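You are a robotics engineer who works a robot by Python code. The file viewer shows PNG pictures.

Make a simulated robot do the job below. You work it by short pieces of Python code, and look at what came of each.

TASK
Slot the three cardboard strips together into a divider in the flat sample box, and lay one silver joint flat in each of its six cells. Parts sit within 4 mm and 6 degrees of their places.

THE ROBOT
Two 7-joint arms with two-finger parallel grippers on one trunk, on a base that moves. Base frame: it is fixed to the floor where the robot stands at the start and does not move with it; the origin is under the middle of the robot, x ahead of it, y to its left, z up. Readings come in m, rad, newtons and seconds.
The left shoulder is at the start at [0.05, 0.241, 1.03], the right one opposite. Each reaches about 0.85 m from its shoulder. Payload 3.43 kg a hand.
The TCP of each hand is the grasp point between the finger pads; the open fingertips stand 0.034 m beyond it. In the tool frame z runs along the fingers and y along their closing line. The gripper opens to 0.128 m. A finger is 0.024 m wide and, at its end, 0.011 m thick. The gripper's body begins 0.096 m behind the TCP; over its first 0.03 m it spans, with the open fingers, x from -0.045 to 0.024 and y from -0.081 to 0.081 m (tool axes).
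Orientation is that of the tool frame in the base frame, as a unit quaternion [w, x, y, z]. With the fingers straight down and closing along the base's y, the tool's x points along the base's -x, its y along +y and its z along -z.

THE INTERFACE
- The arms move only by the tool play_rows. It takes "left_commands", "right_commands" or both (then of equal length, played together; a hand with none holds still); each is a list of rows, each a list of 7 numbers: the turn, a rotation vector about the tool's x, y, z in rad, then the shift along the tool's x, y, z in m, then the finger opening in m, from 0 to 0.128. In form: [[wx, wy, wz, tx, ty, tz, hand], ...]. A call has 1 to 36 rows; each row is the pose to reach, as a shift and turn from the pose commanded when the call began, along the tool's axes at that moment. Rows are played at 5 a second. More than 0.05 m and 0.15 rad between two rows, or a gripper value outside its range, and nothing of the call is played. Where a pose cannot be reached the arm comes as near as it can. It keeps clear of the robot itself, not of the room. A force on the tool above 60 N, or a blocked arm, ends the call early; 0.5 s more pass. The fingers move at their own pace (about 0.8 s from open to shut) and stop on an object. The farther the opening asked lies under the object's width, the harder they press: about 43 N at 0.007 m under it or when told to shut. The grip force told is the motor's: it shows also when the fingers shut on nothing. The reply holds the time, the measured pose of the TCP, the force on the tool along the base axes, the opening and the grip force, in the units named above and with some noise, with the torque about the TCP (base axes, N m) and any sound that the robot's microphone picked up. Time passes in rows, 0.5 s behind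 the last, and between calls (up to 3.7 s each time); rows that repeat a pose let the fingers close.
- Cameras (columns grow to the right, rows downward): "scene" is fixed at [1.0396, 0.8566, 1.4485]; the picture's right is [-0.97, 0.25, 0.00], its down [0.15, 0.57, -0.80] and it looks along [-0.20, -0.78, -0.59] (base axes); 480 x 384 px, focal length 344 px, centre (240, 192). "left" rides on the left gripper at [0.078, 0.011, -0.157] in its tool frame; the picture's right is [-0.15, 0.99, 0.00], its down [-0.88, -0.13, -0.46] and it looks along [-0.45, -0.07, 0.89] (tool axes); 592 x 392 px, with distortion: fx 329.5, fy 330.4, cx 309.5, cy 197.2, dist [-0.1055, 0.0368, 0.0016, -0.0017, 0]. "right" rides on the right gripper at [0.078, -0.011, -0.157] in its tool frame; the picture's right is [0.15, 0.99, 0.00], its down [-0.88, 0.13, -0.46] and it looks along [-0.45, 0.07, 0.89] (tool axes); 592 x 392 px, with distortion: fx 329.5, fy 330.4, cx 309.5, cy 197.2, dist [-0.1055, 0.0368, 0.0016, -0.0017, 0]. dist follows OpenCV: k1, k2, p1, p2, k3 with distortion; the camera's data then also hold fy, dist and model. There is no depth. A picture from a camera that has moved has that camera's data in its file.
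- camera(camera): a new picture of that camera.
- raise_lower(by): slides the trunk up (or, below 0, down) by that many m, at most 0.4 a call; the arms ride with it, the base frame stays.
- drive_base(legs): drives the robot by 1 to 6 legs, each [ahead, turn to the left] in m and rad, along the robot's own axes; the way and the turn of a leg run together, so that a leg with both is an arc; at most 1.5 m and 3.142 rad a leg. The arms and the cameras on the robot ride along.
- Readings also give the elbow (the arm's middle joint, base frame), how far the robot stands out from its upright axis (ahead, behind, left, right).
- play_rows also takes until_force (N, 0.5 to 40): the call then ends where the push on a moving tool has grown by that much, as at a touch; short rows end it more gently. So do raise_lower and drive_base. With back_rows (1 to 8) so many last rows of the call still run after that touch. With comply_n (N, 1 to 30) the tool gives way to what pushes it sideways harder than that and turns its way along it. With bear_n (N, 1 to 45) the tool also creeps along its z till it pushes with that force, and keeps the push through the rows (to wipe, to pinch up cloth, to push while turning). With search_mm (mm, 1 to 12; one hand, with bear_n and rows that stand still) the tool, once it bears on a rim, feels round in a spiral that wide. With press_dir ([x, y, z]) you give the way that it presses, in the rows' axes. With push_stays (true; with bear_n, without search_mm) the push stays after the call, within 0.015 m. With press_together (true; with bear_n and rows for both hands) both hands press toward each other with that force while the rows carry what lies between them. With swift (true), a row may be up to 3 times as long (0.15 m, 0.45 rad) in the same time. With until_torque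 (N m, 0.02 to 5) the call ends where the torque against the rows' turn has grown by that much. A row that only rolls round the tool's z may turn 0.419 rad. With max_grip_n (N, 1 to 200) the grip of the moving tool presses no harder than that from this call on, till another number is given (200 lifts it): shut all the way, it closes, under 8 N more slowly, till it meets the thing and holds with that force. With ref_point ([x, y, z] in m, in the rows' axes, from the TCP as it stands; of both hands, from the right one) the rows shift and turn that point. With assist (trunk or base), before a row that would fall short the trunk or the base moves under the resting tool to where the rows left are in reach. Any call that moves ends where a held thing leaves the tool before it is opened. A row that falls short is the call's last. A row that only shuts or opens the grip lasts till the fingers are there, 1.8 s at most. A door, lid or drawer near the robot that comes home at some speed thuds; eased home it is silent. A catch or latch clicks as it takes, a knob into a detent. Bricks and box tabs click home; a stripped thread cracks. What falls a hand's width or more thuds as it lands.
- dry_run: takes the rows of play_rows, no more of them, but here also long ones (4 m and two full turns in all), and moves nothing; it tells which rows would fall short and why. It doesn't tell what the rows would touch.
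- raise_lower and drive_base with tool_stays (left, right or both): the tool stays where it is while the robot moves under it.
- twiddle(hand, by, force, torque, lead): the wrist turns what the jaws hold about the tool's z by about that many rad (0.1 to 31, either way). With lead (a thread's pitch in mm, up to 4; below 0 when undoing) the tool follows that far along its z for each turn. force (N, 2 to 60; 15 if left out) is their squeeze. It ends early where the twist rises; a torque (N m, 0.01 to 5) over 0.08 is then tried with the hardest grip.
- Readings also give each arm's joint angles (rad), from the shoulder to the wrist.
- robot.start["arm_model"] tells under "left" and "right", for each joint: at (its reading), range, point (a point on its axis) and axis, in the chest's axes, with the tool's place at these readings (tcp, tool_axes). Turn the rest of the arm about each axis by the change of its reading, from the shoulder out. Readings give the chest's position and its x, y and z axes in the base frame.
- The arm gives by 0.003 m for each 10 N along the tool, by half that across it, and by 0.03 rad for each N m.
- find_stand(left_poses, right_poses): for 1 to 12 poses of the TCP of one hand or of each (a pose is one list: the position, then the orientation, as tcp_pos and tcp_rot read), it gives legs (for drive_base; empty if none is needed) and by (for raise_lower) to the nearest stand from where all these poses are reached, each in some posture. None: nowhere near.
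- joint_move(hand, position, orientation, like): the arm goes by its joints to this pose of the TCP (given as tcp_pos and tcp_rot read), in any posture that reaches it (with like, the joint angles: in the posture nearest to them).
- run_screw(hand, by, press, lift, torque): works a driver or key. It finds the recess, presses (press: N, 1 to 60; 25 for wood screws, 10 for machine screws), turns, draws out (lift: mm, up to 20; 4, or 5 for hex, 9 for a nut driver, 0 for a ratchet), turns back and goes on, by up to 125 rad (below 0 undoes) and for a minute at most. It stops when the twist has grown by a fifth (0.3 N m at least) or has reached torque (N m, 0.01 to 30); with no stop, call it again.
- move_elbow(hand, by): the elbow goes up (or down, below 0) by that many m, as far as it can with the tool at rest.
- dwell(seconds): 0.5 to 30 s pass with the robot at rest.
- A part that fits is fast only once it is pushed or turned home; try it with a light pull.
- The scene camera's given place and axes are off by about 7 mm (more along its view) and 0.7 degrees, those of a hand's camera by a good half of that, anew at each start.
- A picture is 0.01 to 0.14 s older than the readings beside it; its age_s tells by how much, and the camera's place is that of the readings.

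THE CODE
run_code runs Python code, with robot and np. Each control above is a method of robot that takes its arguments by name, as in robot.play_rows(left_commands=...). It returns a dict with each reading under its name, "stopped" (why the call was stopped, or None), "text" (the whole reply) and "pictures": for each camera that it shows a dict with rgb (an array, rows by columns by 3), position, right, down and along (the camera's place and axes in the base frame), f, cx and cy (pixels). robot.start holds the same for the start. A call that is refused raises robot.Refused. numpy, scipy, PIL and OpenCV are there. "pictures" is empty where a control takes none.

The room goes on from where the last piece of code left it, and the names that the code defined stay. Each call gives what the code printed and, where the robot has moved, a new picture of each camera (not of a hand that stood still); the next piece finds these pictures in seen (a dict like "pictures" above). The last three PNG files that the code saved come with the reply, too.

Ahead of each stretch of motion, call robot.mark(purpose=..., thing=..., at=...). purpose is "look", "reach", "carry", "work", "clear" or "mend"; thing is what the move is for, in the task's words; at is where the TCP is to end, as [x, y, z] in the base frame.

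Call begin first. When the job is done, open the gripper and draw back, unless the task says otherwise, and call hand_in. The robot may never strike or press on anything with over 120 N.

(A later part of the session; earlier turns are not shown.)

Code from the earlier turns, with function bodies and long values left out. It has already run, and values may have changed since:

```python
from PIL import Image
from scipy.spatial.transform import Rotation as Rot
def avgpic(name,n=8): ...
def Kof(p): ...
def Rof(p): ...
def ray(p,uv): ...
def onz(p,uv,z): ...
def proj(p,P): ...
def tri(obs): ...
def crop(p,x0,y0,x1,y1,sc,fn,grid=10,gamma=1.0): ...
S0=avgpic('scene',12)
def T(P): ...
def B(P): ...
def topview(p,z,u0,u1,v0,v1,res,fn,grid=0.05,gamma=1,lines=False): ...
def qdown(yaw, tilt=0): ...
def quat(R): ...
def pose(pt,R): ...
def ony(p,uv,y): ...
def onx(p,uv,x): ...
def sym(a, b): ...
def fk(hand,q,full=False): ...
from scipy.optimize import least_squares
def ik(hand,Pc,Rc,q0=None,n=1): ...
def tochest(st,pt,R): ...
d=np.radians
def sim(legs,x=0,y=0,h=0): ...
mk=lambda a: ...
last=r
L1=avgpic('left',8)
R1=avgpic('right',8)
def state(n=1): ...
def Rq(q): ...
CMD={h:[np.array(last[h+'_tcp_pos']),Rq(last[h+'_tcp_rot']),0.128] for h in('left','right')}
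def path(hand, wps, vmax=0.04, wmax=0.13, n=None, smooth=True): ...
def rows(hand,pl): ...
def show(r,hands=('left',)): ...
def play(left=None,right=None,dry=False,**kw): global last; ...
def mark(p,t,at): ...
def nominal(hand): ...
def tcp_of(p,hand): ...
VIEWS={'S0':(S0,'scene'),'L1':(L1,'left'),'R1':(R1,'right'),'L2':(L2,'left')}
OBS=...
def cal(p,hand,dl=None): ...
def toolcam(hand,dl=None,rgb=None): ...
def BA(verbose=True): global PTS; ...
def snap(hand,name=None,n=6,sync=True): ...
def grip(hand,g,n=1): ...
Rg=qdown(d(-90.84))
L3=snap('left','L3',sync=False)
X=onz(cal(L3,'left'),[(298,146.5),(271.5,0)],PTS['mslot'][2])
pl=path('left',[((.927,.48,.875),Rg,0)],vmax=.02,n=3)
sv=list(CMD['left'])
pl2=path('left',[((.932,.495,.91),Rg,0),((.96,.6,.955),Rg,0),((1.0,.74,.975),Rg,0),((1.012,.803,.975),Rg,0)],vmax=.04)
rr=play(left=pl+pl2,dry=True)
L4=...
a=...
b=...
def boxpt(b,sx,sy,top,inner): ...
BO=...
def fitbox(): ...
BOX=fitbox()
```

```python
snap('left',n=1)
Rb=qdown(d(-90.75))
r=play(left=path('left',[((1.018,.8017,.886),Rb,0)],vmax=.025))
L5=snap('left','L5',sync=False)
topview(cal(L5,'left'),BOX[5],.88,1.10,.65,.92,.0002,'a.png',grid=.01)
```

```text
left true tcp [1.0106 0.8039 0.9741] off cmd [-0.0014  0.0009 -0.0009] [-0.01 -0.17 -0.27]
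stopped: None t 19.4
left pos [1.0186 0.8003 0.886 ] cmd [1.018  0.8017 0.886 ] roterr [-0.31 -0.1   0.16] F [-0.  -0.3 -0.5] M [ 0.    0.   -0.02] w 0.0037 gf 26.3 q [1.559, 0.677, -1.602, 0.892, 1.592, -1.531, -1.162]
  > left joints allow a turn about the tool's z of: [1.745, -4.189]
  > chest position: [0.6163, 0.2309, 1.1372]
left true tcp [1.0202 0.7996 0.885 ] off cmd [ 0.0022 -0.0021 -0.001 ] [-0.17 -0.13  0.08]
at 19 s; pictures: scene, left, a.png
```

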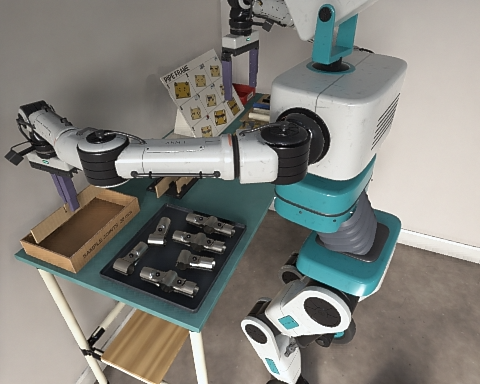

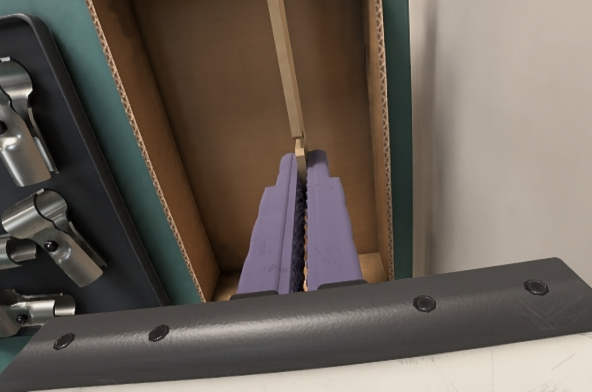

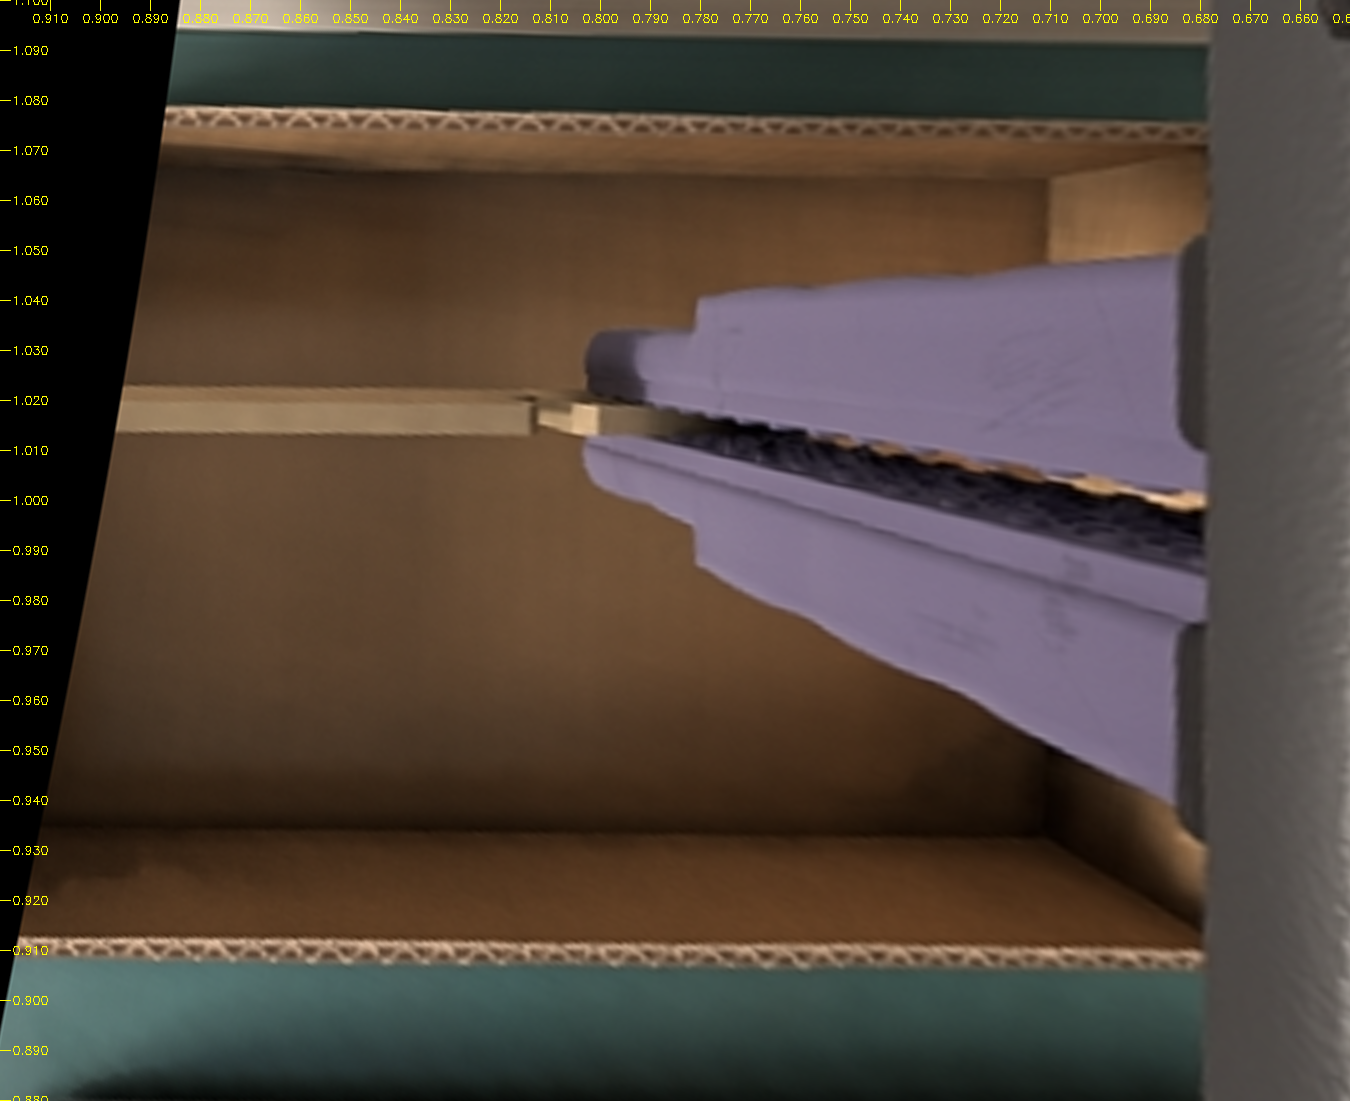

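```python
# undo the syncs: chain frame = original + mean offset
mo=np.array([-.0005,-.0004,-.0006]);s1=np.array([0,-.0004,-.0001]);s2=s1+[-.0014,.0009,-.0009]
chain={'L1':np.array([.7118,.6589,1.135])+mo,'L2':np.array([.926,.478,.9])+mo,'L3':np.array([.927,.48,.838])-s1+mo,'L4':np.array([1.012,.803,.975])-s1+mo,'L5':np.array([1.018,.8017,.886])-s2+mo}
rd={'L1':[.7118,.6589,1.135],'L2':[.9244,.4775,.9008],'L3':[.9255,.4799,.8377],'L4':[1.011,.8034,.9762],'L5':[1.0186,.8003,.886]}
def setpose(p,hand,P,R):
    t,Rm=nominal(hand);p['P'],p['R']=P,R;p['position']=P+R@t;p['right'],p['down'],p['along']=(R@Rm).T
for v in chain:
    p=VIEWS[v][0];P,R=tcp_of(p,'left');setpose(p,'left',.2*P+B(.2*np.array(rd[v])+.6*chain[v]),R);print(v,T(p['P']))
CMD['left'][0]=B(chain['L5'])
OFF={'left':[np.zeros(3)]*10,'right':[np.zeros(3),tcp_of(R1,'right')[0]-CMD['right'][0]]}
def snap(hand,name=None,n=6,free=True):
    p=avgpic(hand,n);P,R=tcp_of(p,hand);P2=np.array(last[hand+'_tcp_pos']);R2=Rq(last[hand+'_tcp_rot'])
    R=Rot.from_matrix([R,R2]).mean().as_matrix()
    if free:
        OFF[hand]+=[P-CMD[hand][0],P2-CMD[hand][0]];m=np.mean(OFF[hand],0)
        CMD[hand][0]=CMD[hand][0]+m;OFF[hand]=[o-m for o in OFF[hand]]
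        Pf=.2*P+.2*P2+.6*CMD[hand][0]
    else: Pf=(P+P2)/2
    setpose(p,hand,Pf,R)
    print(hand,'tcp',T(Pf),'cam-cmd',T(P-CMD[hand][0]),'read-cmd',T(P2-CMD[hand][0]),'rot',np.degrees(T(Rot.from_matrix(R@CMD[hand][1].T).as_rotvec())).round(2))
    if name:VIEWS[name]=(p,hand)
    return p
BA()
X=onz(cal(L3,'left'),[(298,146.5),(271.5,0)],PTS['mslot'][2]);print('slot in tool',(X-L3['P'])@L3['R'])
BOX=fitbox()
print(proj(cal(L5,'left'),[boxpt(BOX,1,-1,0,1),boxpt(BOX,-1,-1,0,1)]))
b=np.hstack([crop(L5,195,255,245,305,12,'t.png',5,gamma=.6),crop(L5,350,235,400,285,12,'t.png',5)]);Image.fromarray(b).save('t.png')
S5=avgpic('scene',8);crop(S5,10,165,150,285,9,'b.png',5)
```

```text
L1 [0.7118 0.6588 1.1344]
L2 [0.9254 0.4776 0.8998]
L3 [0.9263 0.4798 0.8372]
L4 [1.0112 0.8033 0.9748]
L5 [1.0191 0.8005 0.886 ]
screwA [0.8298 0.5739 0.7855] {'L1': [1.0, -0.1], 'R1': [-0.0, -0.1], 'L2': [-0.7, -0.6], 'S0': [-0.2, 0.3], 'L3': [0.5, 0.4], 'L4': [-0.1, 0.7]}
screwB [0.8278 0.3893 0.7854] {'R1': [-0.3, 0.5], 'S0': [-0.0, 0.5], 'L3': [-0.2, -0.1]}
sh [0.8376 0.56   0.8297] {'L1': [0.5, -0.5], 'R1': [-0.2, 0.7], 'L2': [-1.3, -0.5], 'S0': [-0.1, -0.1], 'L3': [0.3, 0.4]}
mh [0.8824 0.6059 0.8305] {'L1': [0.1, -0.3], 'R1': [-0.1, 0.0], 'S0': [-0.2, -0.5]}
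fh [0.9278 0.6055 0.8299] {'L1': [0.2, -0.1], 'R1': [-0.1, 0.1], 'S0': [0.3, -0.1]}
fl [0.9246 0.3538 0.829 ] {'L1': [0.4, 0.1], 'R1': [0.1, -0.3], 'L2': [0.1, 0.3], 'S0': [0.2, 0.3]}
ml [0.8796 0.3549 0.8293] {'R1': [0.0, -0.2], 'L2': [0.1, -0.0], 'S0': [-0.1, -0.4]}
fslot [0.9266 0.5028 0.8274] {'L1': [-0.7, 0.1], 'L2': [0.0, -0.2]}
mslot [0.8816 0.5041 0.8296] {'L1': [-0.4, 0.2], 'L2': [-0.7, -0.2], 'L3': [0.4, 0.0]}
sslot1 [0.8366 0.5086 0.8296] {'L1': [-0.4, 0.1], 'L2': [-1.1, -0.4], 'R1': [-0.1, 0.1], 'L3': [0.4, 0.1]}
sslot2 [0.836  0.4543 0.8296] {'L1': [0.5, -0.3], 'L2': [-1.0, -0.3], 'L3': [0.7, 0.6]}
rackc [0.8173 0.5818 0.7838] {'L1': [0.8, 0.1], 'R1': [0.4, -0.4], 'L3': [0.3, 0.1], 'L4': [-0.8, 0.5]}
boxNR [0.9064 0.6721 0.8262] {'L1': [-0.1, -0.2], 'S0': [-0.6, 0.1], 'L4': [0.0, 0.1]}
boxNL [0.9102 0.9343 0.8239] {'L1': [0.0, 0.1], 'S0': [0.1, 0.1]}
boxFR [1.0734 0.6684 0.8242] {'L1': [0.1, 0.1], 'S0': [0.5, -0.0], 'L4': [0.0, -0.1]}
boxNRi [0.9104 0.6763 0.8269] {'L1': [-0.2, 0.3], 'L4': [-0.1, -0.2]}
boxFRf [1.069  0.6743 0.7785] {'S0': [0.0, -0.0], 'L4': [0.0, -0.0]}
left 0.128 [ 0.1 -0.4]; left 0.128 [-0.7 -0.2]; left 0.128 [-0.1  0.1]; left 0.128 [-0.   0.4]; left 0.03 [ 1.1 -0.3]; left 0.03 [-0.2 -0.2]; left 0.03 [-0.4  0.3]; right 0.128 [0.  0.1]; right 0.128 [-0.2 -0.1]; right 0.128 [ 0.1 -0.3]; right 0.128 [0.4 0.1]; 
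 {'left': array([ 0.0025, -0.0002,  0.0041,  0.0003, -0.0006,  0.0046]), 'right': array([ 0.0034, -0.    , -0.0032, -0.0012, -0.0046,  0.0041]), 'scene': array([-0.0007,  0.0002,  0.0043, -0.004 ,  0.0077,  0.0059])} [-0.0003  0.0002  0.    ] 
sd [0.0005 0.0005 0.0012 0.0017 0.0017 0.0021 0.0006 0.0007 0.0013 0.0029
 0.002  0.0023]
slot in tool [[ 0.0237  0.      0.0075]
 [ 0.091  -0.0003  0.0073]]
[ 0.9916  0.8019 -0.0142  0.1589  0.2546  0.8252  0.774   0.0043] -0.8113991651211422
[[-0.5, -0.6], [-0.3, 0.3], [0.0, 0.1], [0.7, 0.0], [-0.0, -0.2], [0.6, 0.4], [0.3, -0.2], [0.2, -0.1], [-0.6, -0.1], [0.3, -0.6], [0.7, -0.2], [-0.2, -0.4], [0.2, -0.1], [0.2, 0.4], [0.8, 0.6], [0.5, -1.1], [0.3, -0.8], [0.2, 0.0], [0.3, -0.6], [0.1, 0.6], [1.1, 0.2]]
[[378.0646 251.3002]
 [221.0933 270.474 ]]
at 19 s; pictures: t.png, b.png
```

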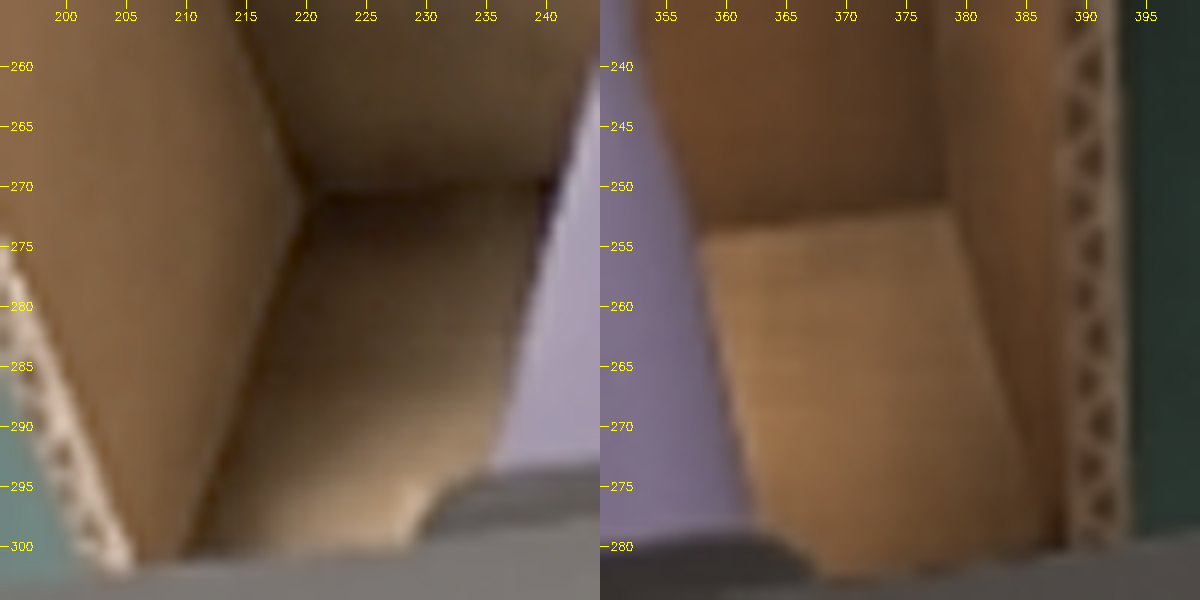

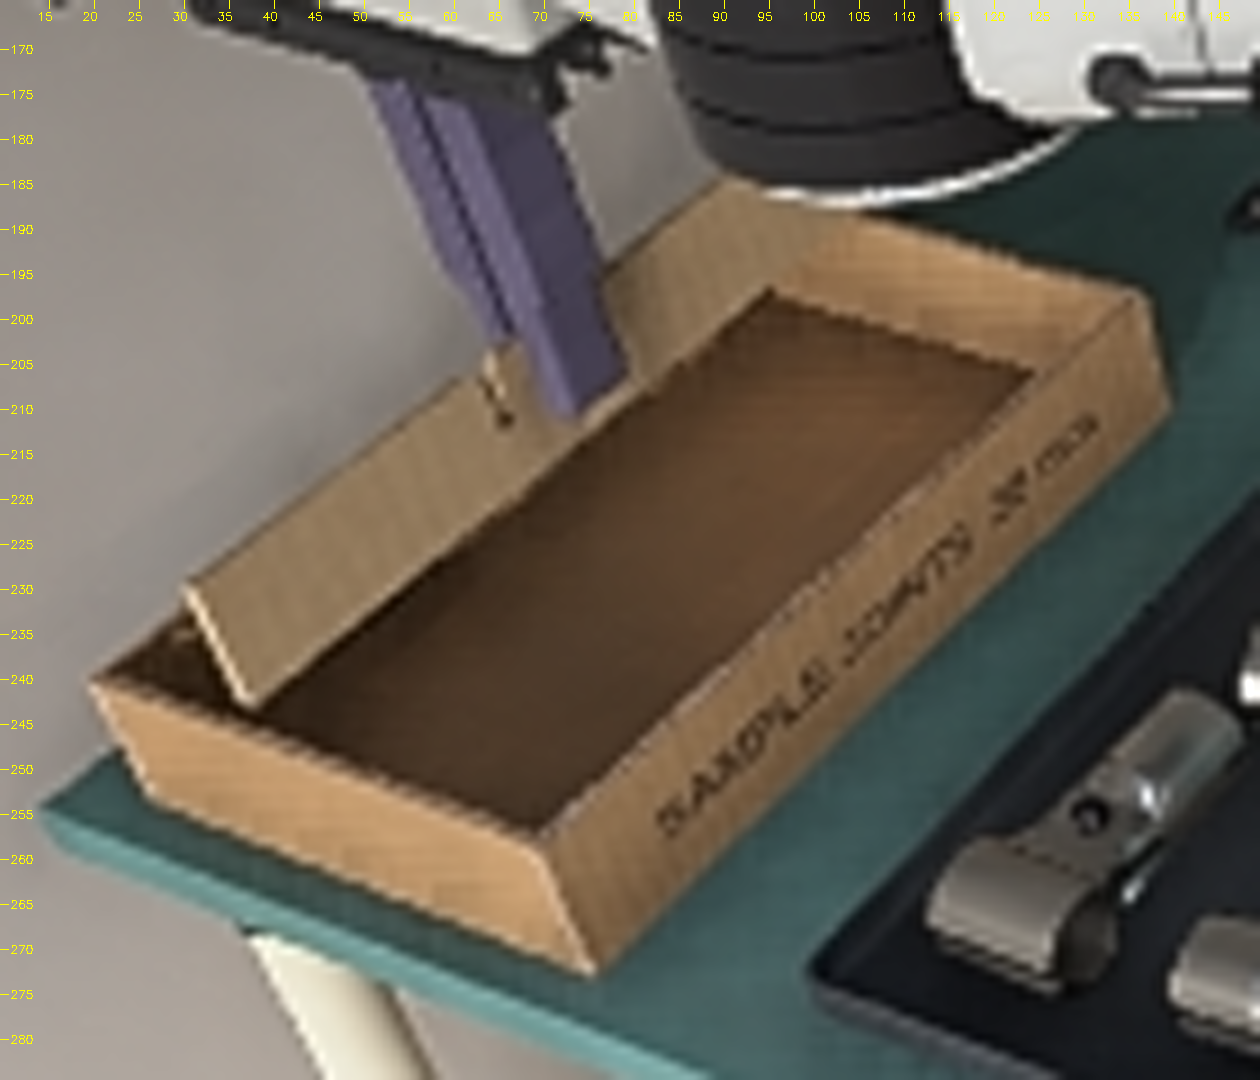

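```python
def tw(R,rv): return Rot.from_rotvec(B(np.radians(rv))).as_matrix()@R
def zl(u,v,zs,R,g): return [(B([u,v,z]),R,g) for z in zs]
Rb2=tw(Rb,[.15,.1,-.15])
r=play(left=zl(1.0186,.8015,[.883,.881,.879,.877,.875,.872,.867,.862,.857,.852,.847,.842,.838,.835,.833,.832,.831,.830],Rb2,0),until_force=2.5)
L6=snap('left','L6',free=False)
```

```text
stopped: stopped in row 17 (left hand): the force on the tool changed by as much as was asked; the commanded pose now lies on the row's line, as far along as the tool got t 23.4
left pos [1.0191 0.801  0.8343] cmd [1.0191 0.801  0.8343] roterr [0. 0. 0.] F [ 0.5 -0.7  0.2] M [-0.01  0.01  0.04] w 0.0037 gf 25.5 q [1.489, 0.66, -1.649, 0.859, 1.609, -1.426, -1.178]
  > left joints allow a turn about the tool's z of: [1.745, -4.189]
  > chest position: [0.6163, 0.2315, 1.1344]
  > stopped in row 17 (left hand): the force on the tool changed by as much as was asked; the commanded pose now lies on the row's line, as far along as the tool got
left tcp [1.0197 0.8015 0.8335] cam-cmd [ 0.0013  0.0009 -0.0016] read-cmd [0. 0. 0.] rot [ 0.11 -0.03  0.01]
at 23 s; pictures: scene, left
```

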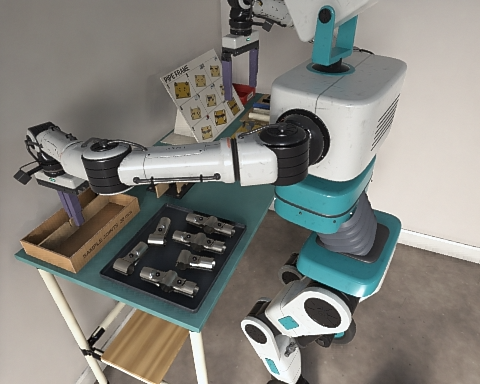

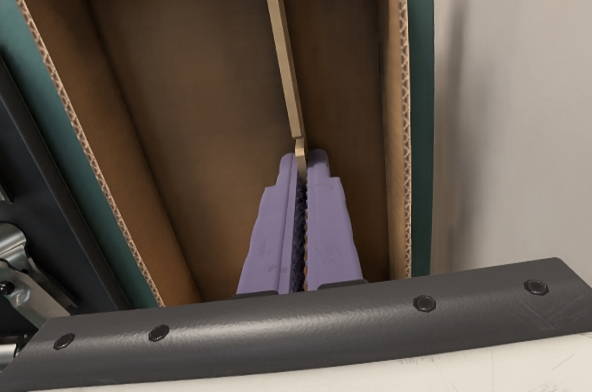

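```python
topview(cal(L6,'left'),.8262,.89,1.09,.72,.90,.00016,'a.png',grid=.01)
S6=avgpic('scene',8);crop(S6,10,165,150,285,9,'b.png',5)
print(np.degrees(T(Rot.from_matrix(L6['R']@Rb.T).as_rotvec())))
```

```text
[-0.202  -0.1266  0.175 ]
at 23 s; pictures: a.png, b.png
```

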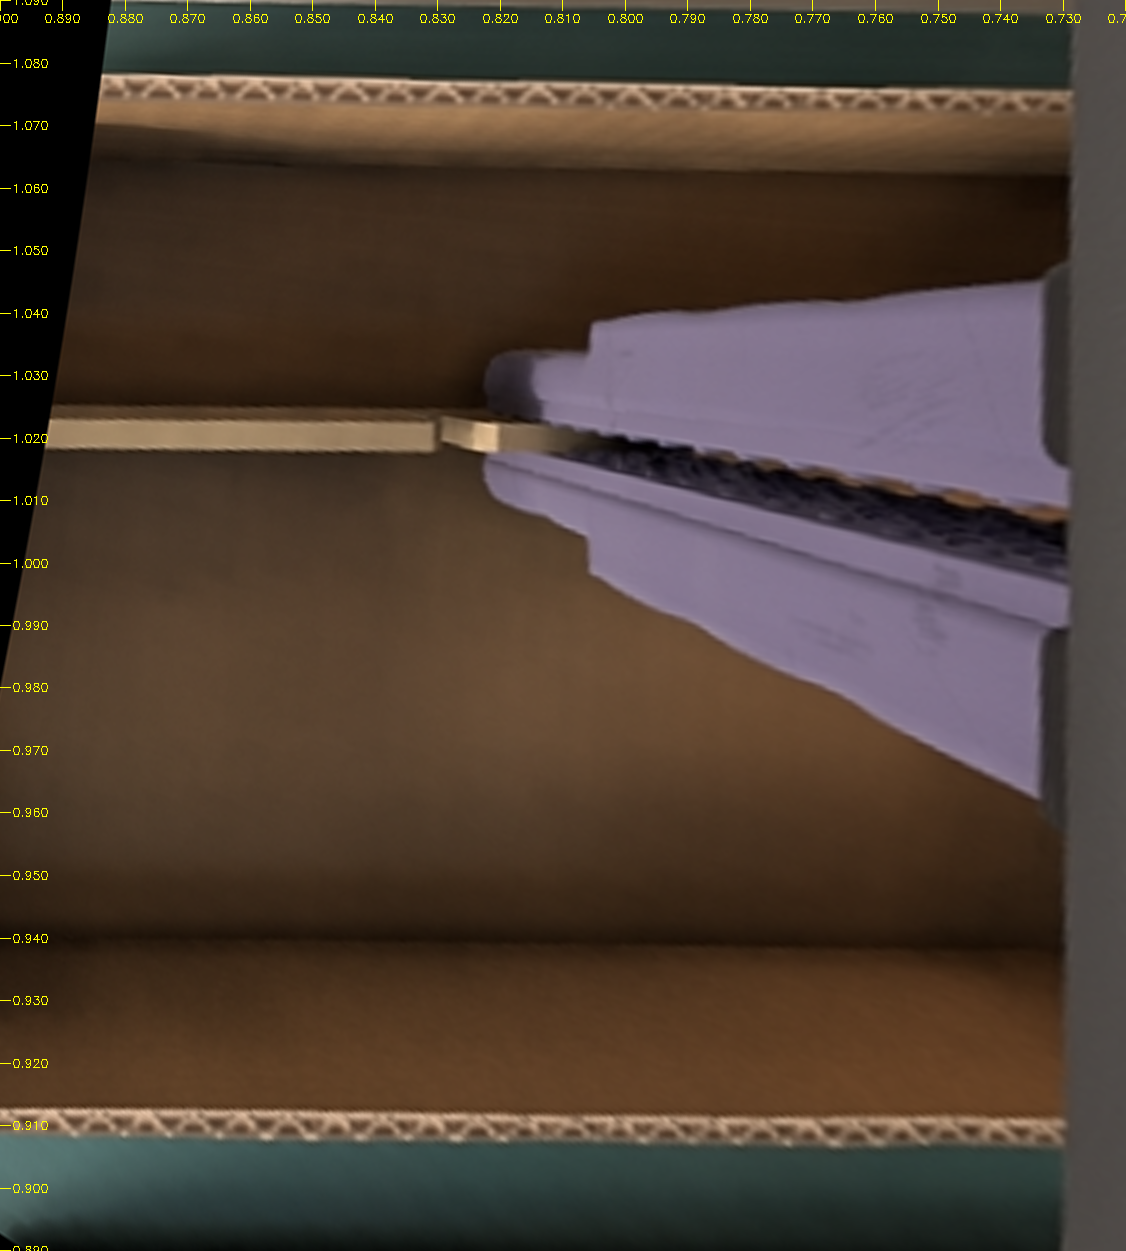

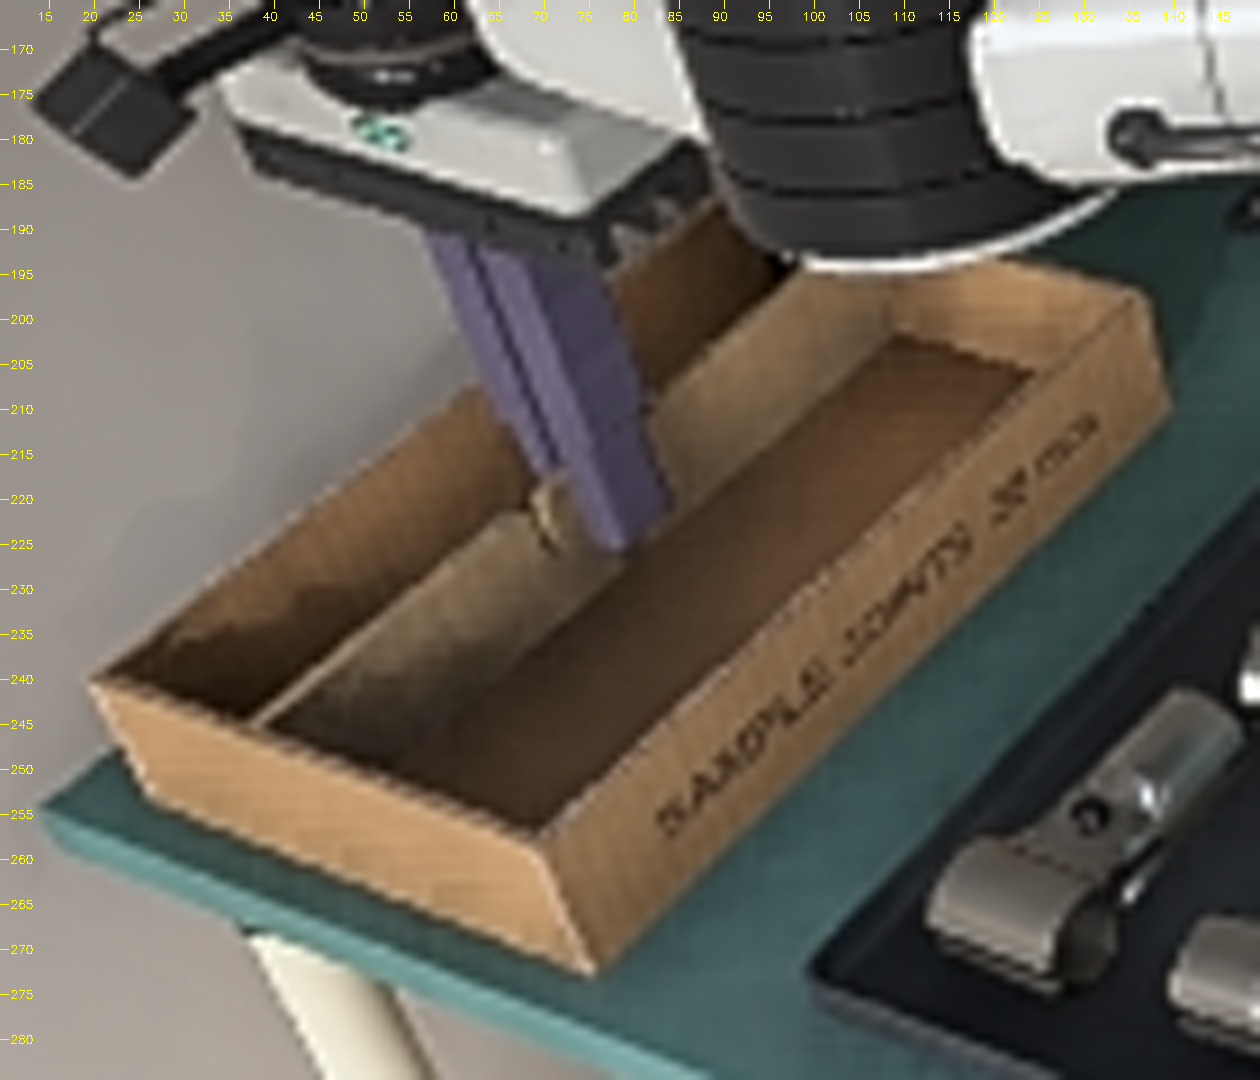

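```python
CMD['left']=[B([1.0186,.8015,.8333]),Rb2,0];OFF['left']=[np.zeros(3)]*4
mark('clear','first long cardboard strip',(1.0186,.8015,.895))
r=play(left=grip('left',.022)+zl(1.0186,.8015,[.845,.87,.895],Rb2,.022))
L7=snap('left','L7')
topview(cal(L7,'left'),.8265,.89,1.09,.68,.90,.0002,'a.png',grid=.01)
```

```text
stopped: None t 25.1
left pos [1.0184 0.802  0.8955] cmd [1.0186 0.8015 0.895 ] roterr [-0.36 -0.25  0.31] F [-1.6  0.  -0.6] M [-0.01  0.03  0.  ] w 0.0218 gf 0.1 q [1.585, 0.682, -1.611, 0.897, 1.602, -1.548, -1.166]
  > left joints allow a turn about the tool's z of: [1.745, -4.189]
  > chest position: [0.6164, 0.2314, 1.1344]
left tcp [1.0186 0.8019 0.8951] cam-cmd [ 0.0003  0.0008 -0.0002] read-cmd [-0.0002  0.0002  0.0004] rot [-0.34 -0.23  0.34]
at 25 s; pictures: scene, left, a.png
```

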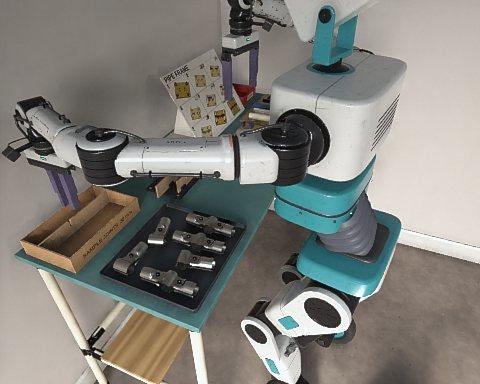

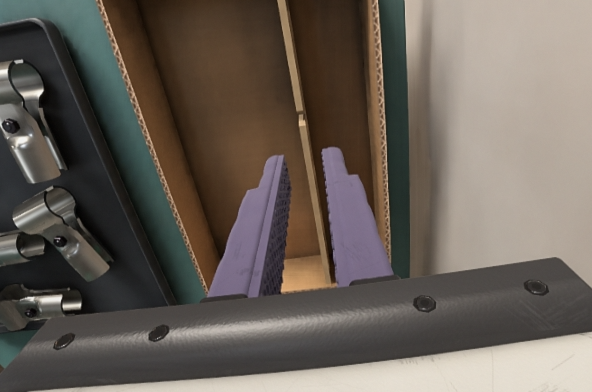

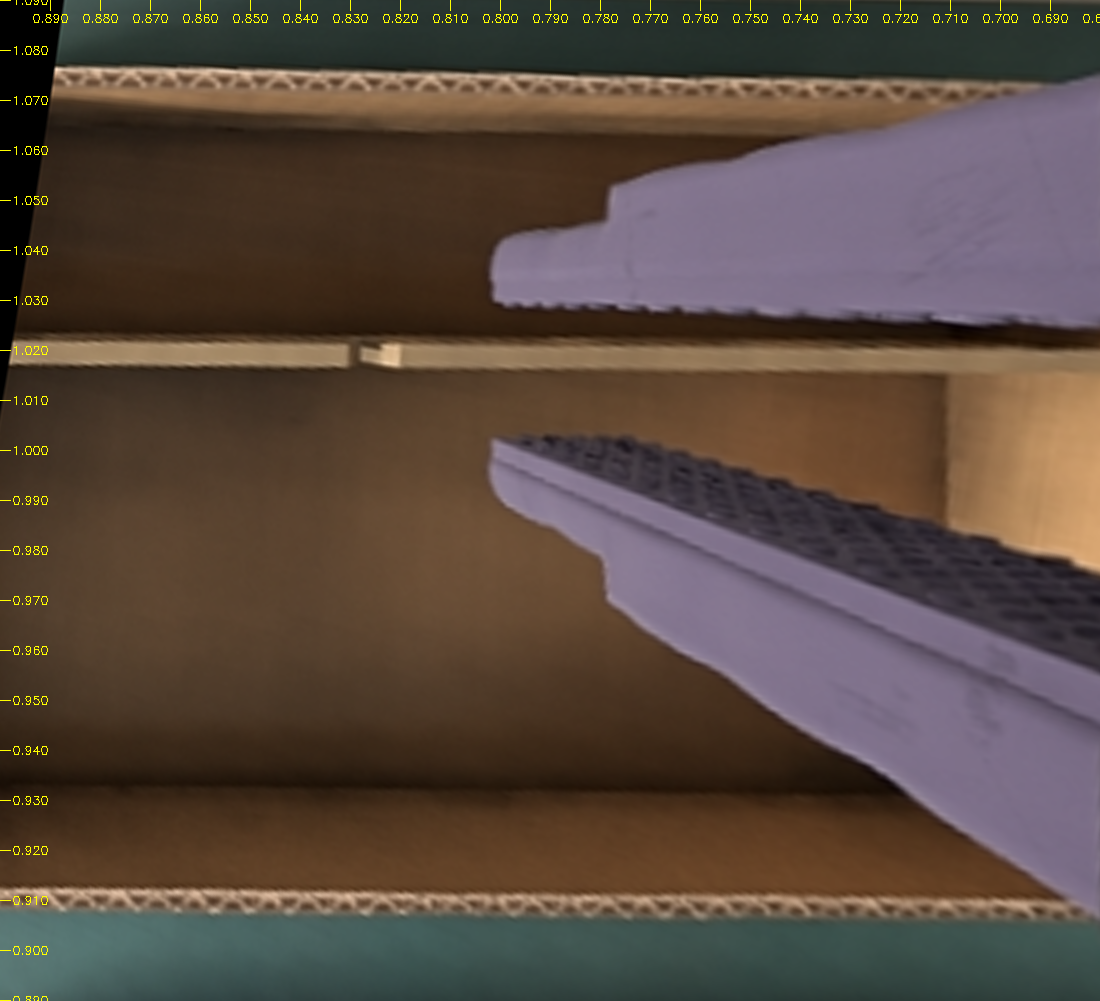

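```python
def chainpath(hand,segs):
    sv=list(CMD[hand]);out=[]
    for sg in segs:
        p=sg if isinstance(sg,list) else path(hand,sg['w'],**{k:v for k,v in sg.items() if k!='w'})
        out+=p;CMD[hand]=list(p[-1])
    CMD[hand]=sv;return out
mark('reach','second long cardboard strip',(.8812,.4805,.837))
pl=chainpath('left',[dict(w=[((.888,.497,.893),Rb2,.022),((.8812,.4805,.882),Rb2,.022)],vmax=.044),zl(.8812,.4805,[.872,.857,.843,.837],Rb2,.022),zl(.8812,.4805,[.837],Rb2,0)])
rr=play(left=pl,dry=True)
if 'every row' in rr['text']:
    r=play(left=pl)
    L8=snap('left','L8')
    X=topview(cal(L8,'left'),.83,.82,.95,.40,.58,.00016,'a.png',grid=.01)
    print(np.abs(L8['rgb'][100:160,285:310].astype(float)-L3['rgb'][100:160,285:310]).mean())
    Image.fromarray(np.hstack([crop(L3,270,115,330,175,9,'t.png',5),crop(L8,270,115,330,175,9,'t.png',5)])).save('t.png')
```

```text
15 rows; every row is in reach
stopped: None t 29.2
left pos [0.8819 0.4796 0.8396] cmd [0.8812 0.4805 0.837 ] roterr [-0.05  0.1   0.06] F [-1.9 -0.  -0.2] M [ 0.04  0.07 -0.06] w 0.0036 gf 35.8 q [1.501, 0.169, -1.658, 1.175, 1.548, -1.454, -0.372]
  > left joints allow a turn about the tool's z of: [2.618, -3.316]
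  > chest position: [0.6163, 0.2315, 1.1341]
left tcp [0.8819 0.4798 0.838 ] cam-cmd [ 0.0014 -0.0014  0.0005] read-cmd [ 0.0004 -0.0006  0.0022] rot [-0.06  0.06  0.12]
7.674666666666667
at 29 s; pictures: scene, left, a.png, t.png
```

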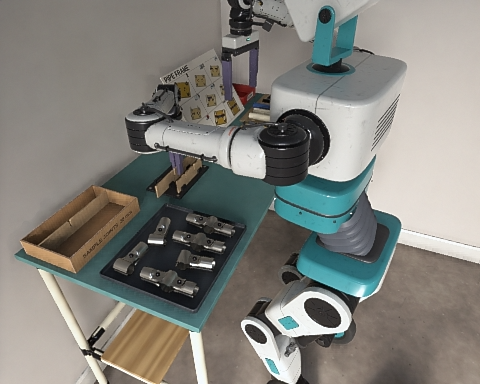

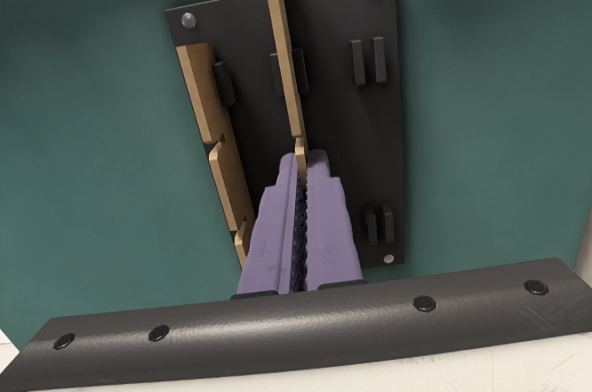

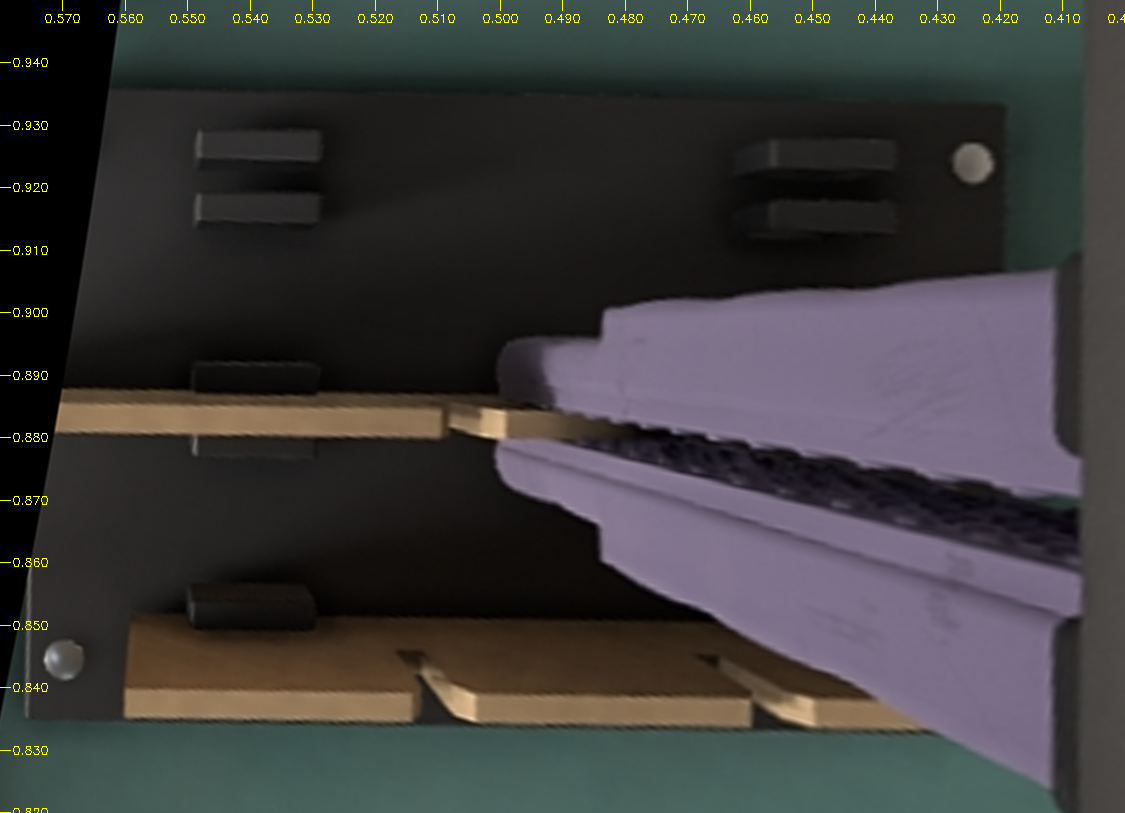

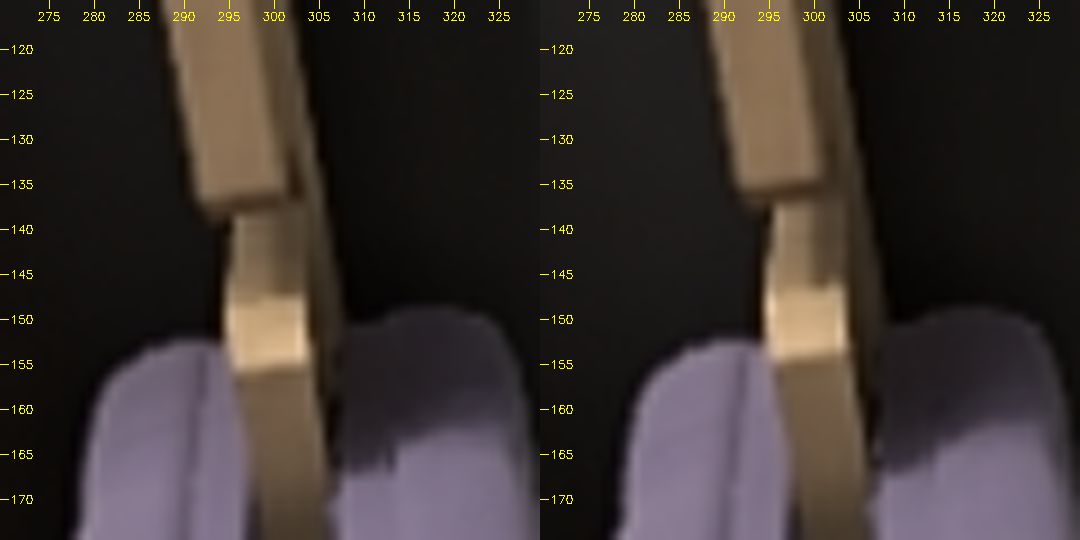

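```python
mark('carry','second long cardboard strip',(.9646,.8019,.834))
pl=chainpath('left',[zl(.8815,.4803,[.845,.86,.878],Rb2,0),dict(w=[((.885,.495,.905),Rb2,0),((.92,.63,.92),Rb2,0),((.96,.785,.908),Rb2,0),((.9646,.8019,.898),Rb2,0)],vmax=.042),zl(.9646,.8019,[.891,.887],Rb2,0)])
rr=play(left=pl,dry=True)
if 'every row' in rr['text']:
    r=play(left=pl)
    L9=snap('left','L9')
    print(proj(cal(L9,'left'),[boxpt(BOX,1,-1,0,1),boxpt(BOX,-1,-1,0,1)]))
    topview(cal(L9,'left'),.8265,.89,1.09,.68,.90,.00018,'a.png',grid=.01)
```

```text
15 rows; every row is in reach
stopped: None t 32.6
left pos [0.9638 0.8037 0.8875] cmd [0.9646 0.8019 0.887 ] roterr [-0.05  0.1   0.06] F [-0.4  0.4  0. ] M [0.   0.01 0.04] w 0.0036 gf 26.7 q [1.574, 0.869, -1.613, 1.272, 1.585, -1.539, -0.977]
  > left joints allow a turn about the tool's z of: [1.92, -3.84]
  > chest position: [0.6164, 0.2315, 1.1345]
left tcp [0.9644 0.8026 0.8872] cam-cmd [0.0001 0.0006 0.0003] read-cmd [-0.0008  0.0015  0.0004] rot [-0.06  0.09  0.11]
[[434.134  245.1269]
 [275.1461 265.1904]]
at 33 s; pictures: scene, left, a.png
```

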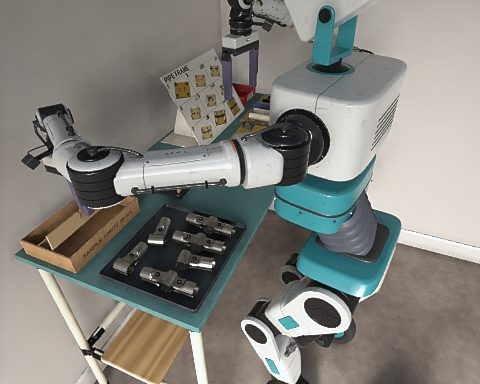

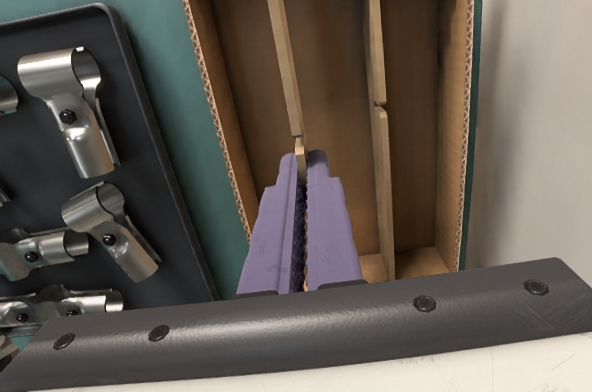

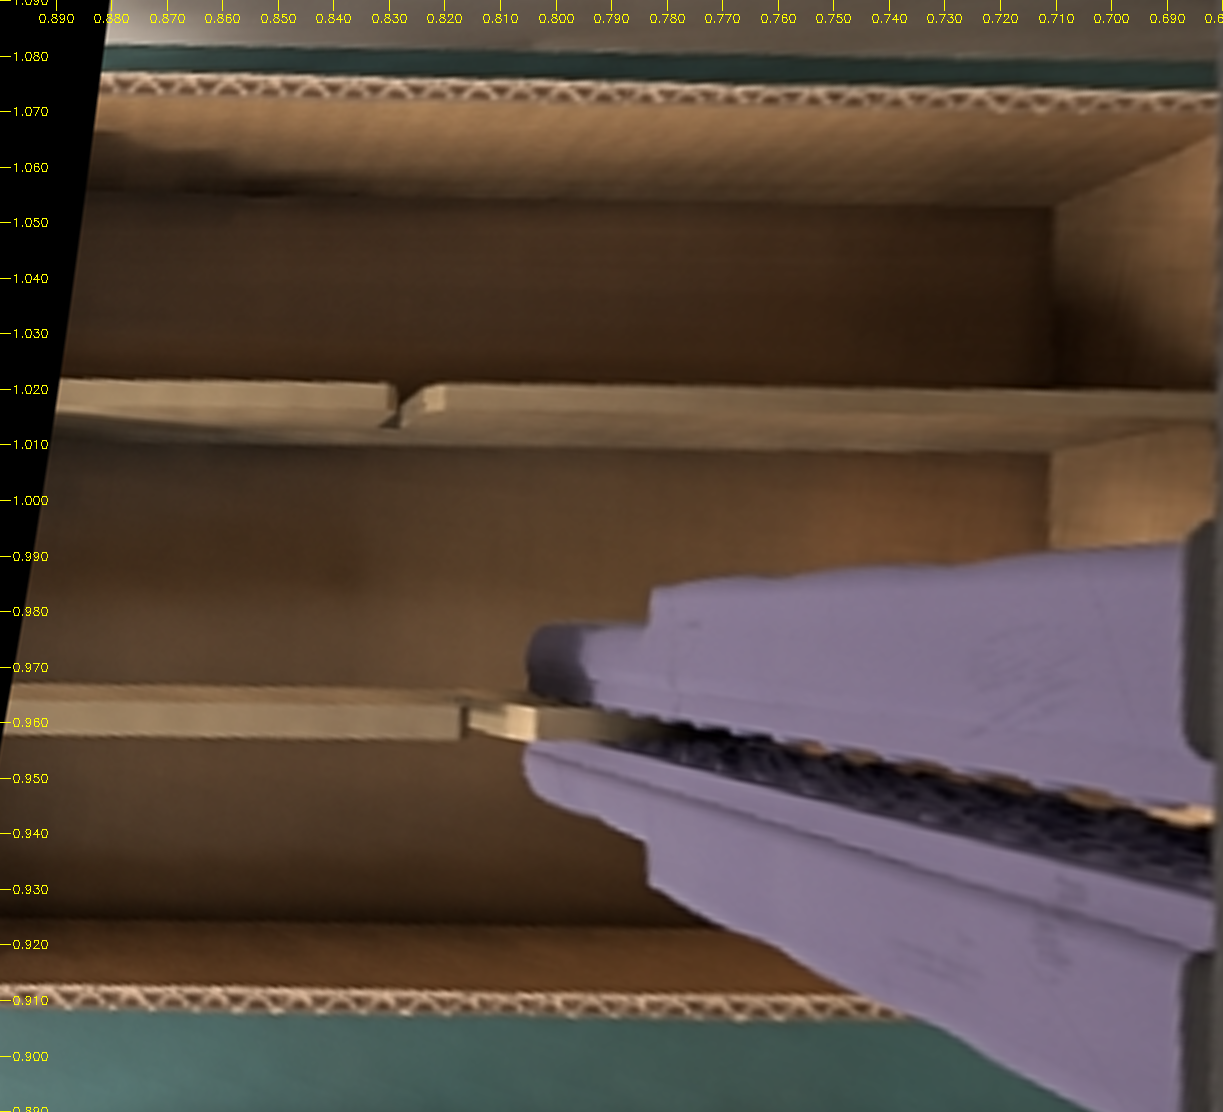

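```python
print(T(CMD['left'][0]))
r=play(left=zl(.9648,.8016,[.884,.882,.880,.878,.876,.873,.868,.863,.858,.853,.848,.843,.839,.836,.8345,.8335,.8325,.8315],Rb2,0),until_force=2.5)
L10=snap('left','L10',free=False)
topview(cal(L10,'left'),.8265,.89,1.09,.72,.90,.00018,'a.png',grid=.01)
```

```text
[0.9645 0.8022 0.8871]
stopped: stopped in row 18 (left hand): the force on the tool changed by as much as was asked; the commanded pose now lies on the row's line, as far along as the tool got t 36.7
left pos [0.9652 0.801  0.8335] cmd [0.9652 0.801  0.8335] roterr [0. 0. 0.] F [ 0.1 -0.3  0.9] M [ 0.05  0.05 -0.01] w 0.0036 gf 26.4 q [1.491, 0.848, -1.651, 1.246, 1.566, -1.424, -0.981]
  > left joints allow a turn about the tool's z of: [1.92, -3.84]
  > chest position: [0.6163, 0.2315, 1.1343]
  > stopped in row 18 (left hand): the force on the tool changed by as much as was asked; the commanded pose now lies on the row's line, as far along as the tool got
left tcp [0.9653 0.801  0.8336] cam-cmd [ 0.     -0.0002  0.0002] read-cmd [0. 0. 0.] rot [ 0.04 -0.03  0.09]
at 37 s; pictures: scene, left, a.png
```

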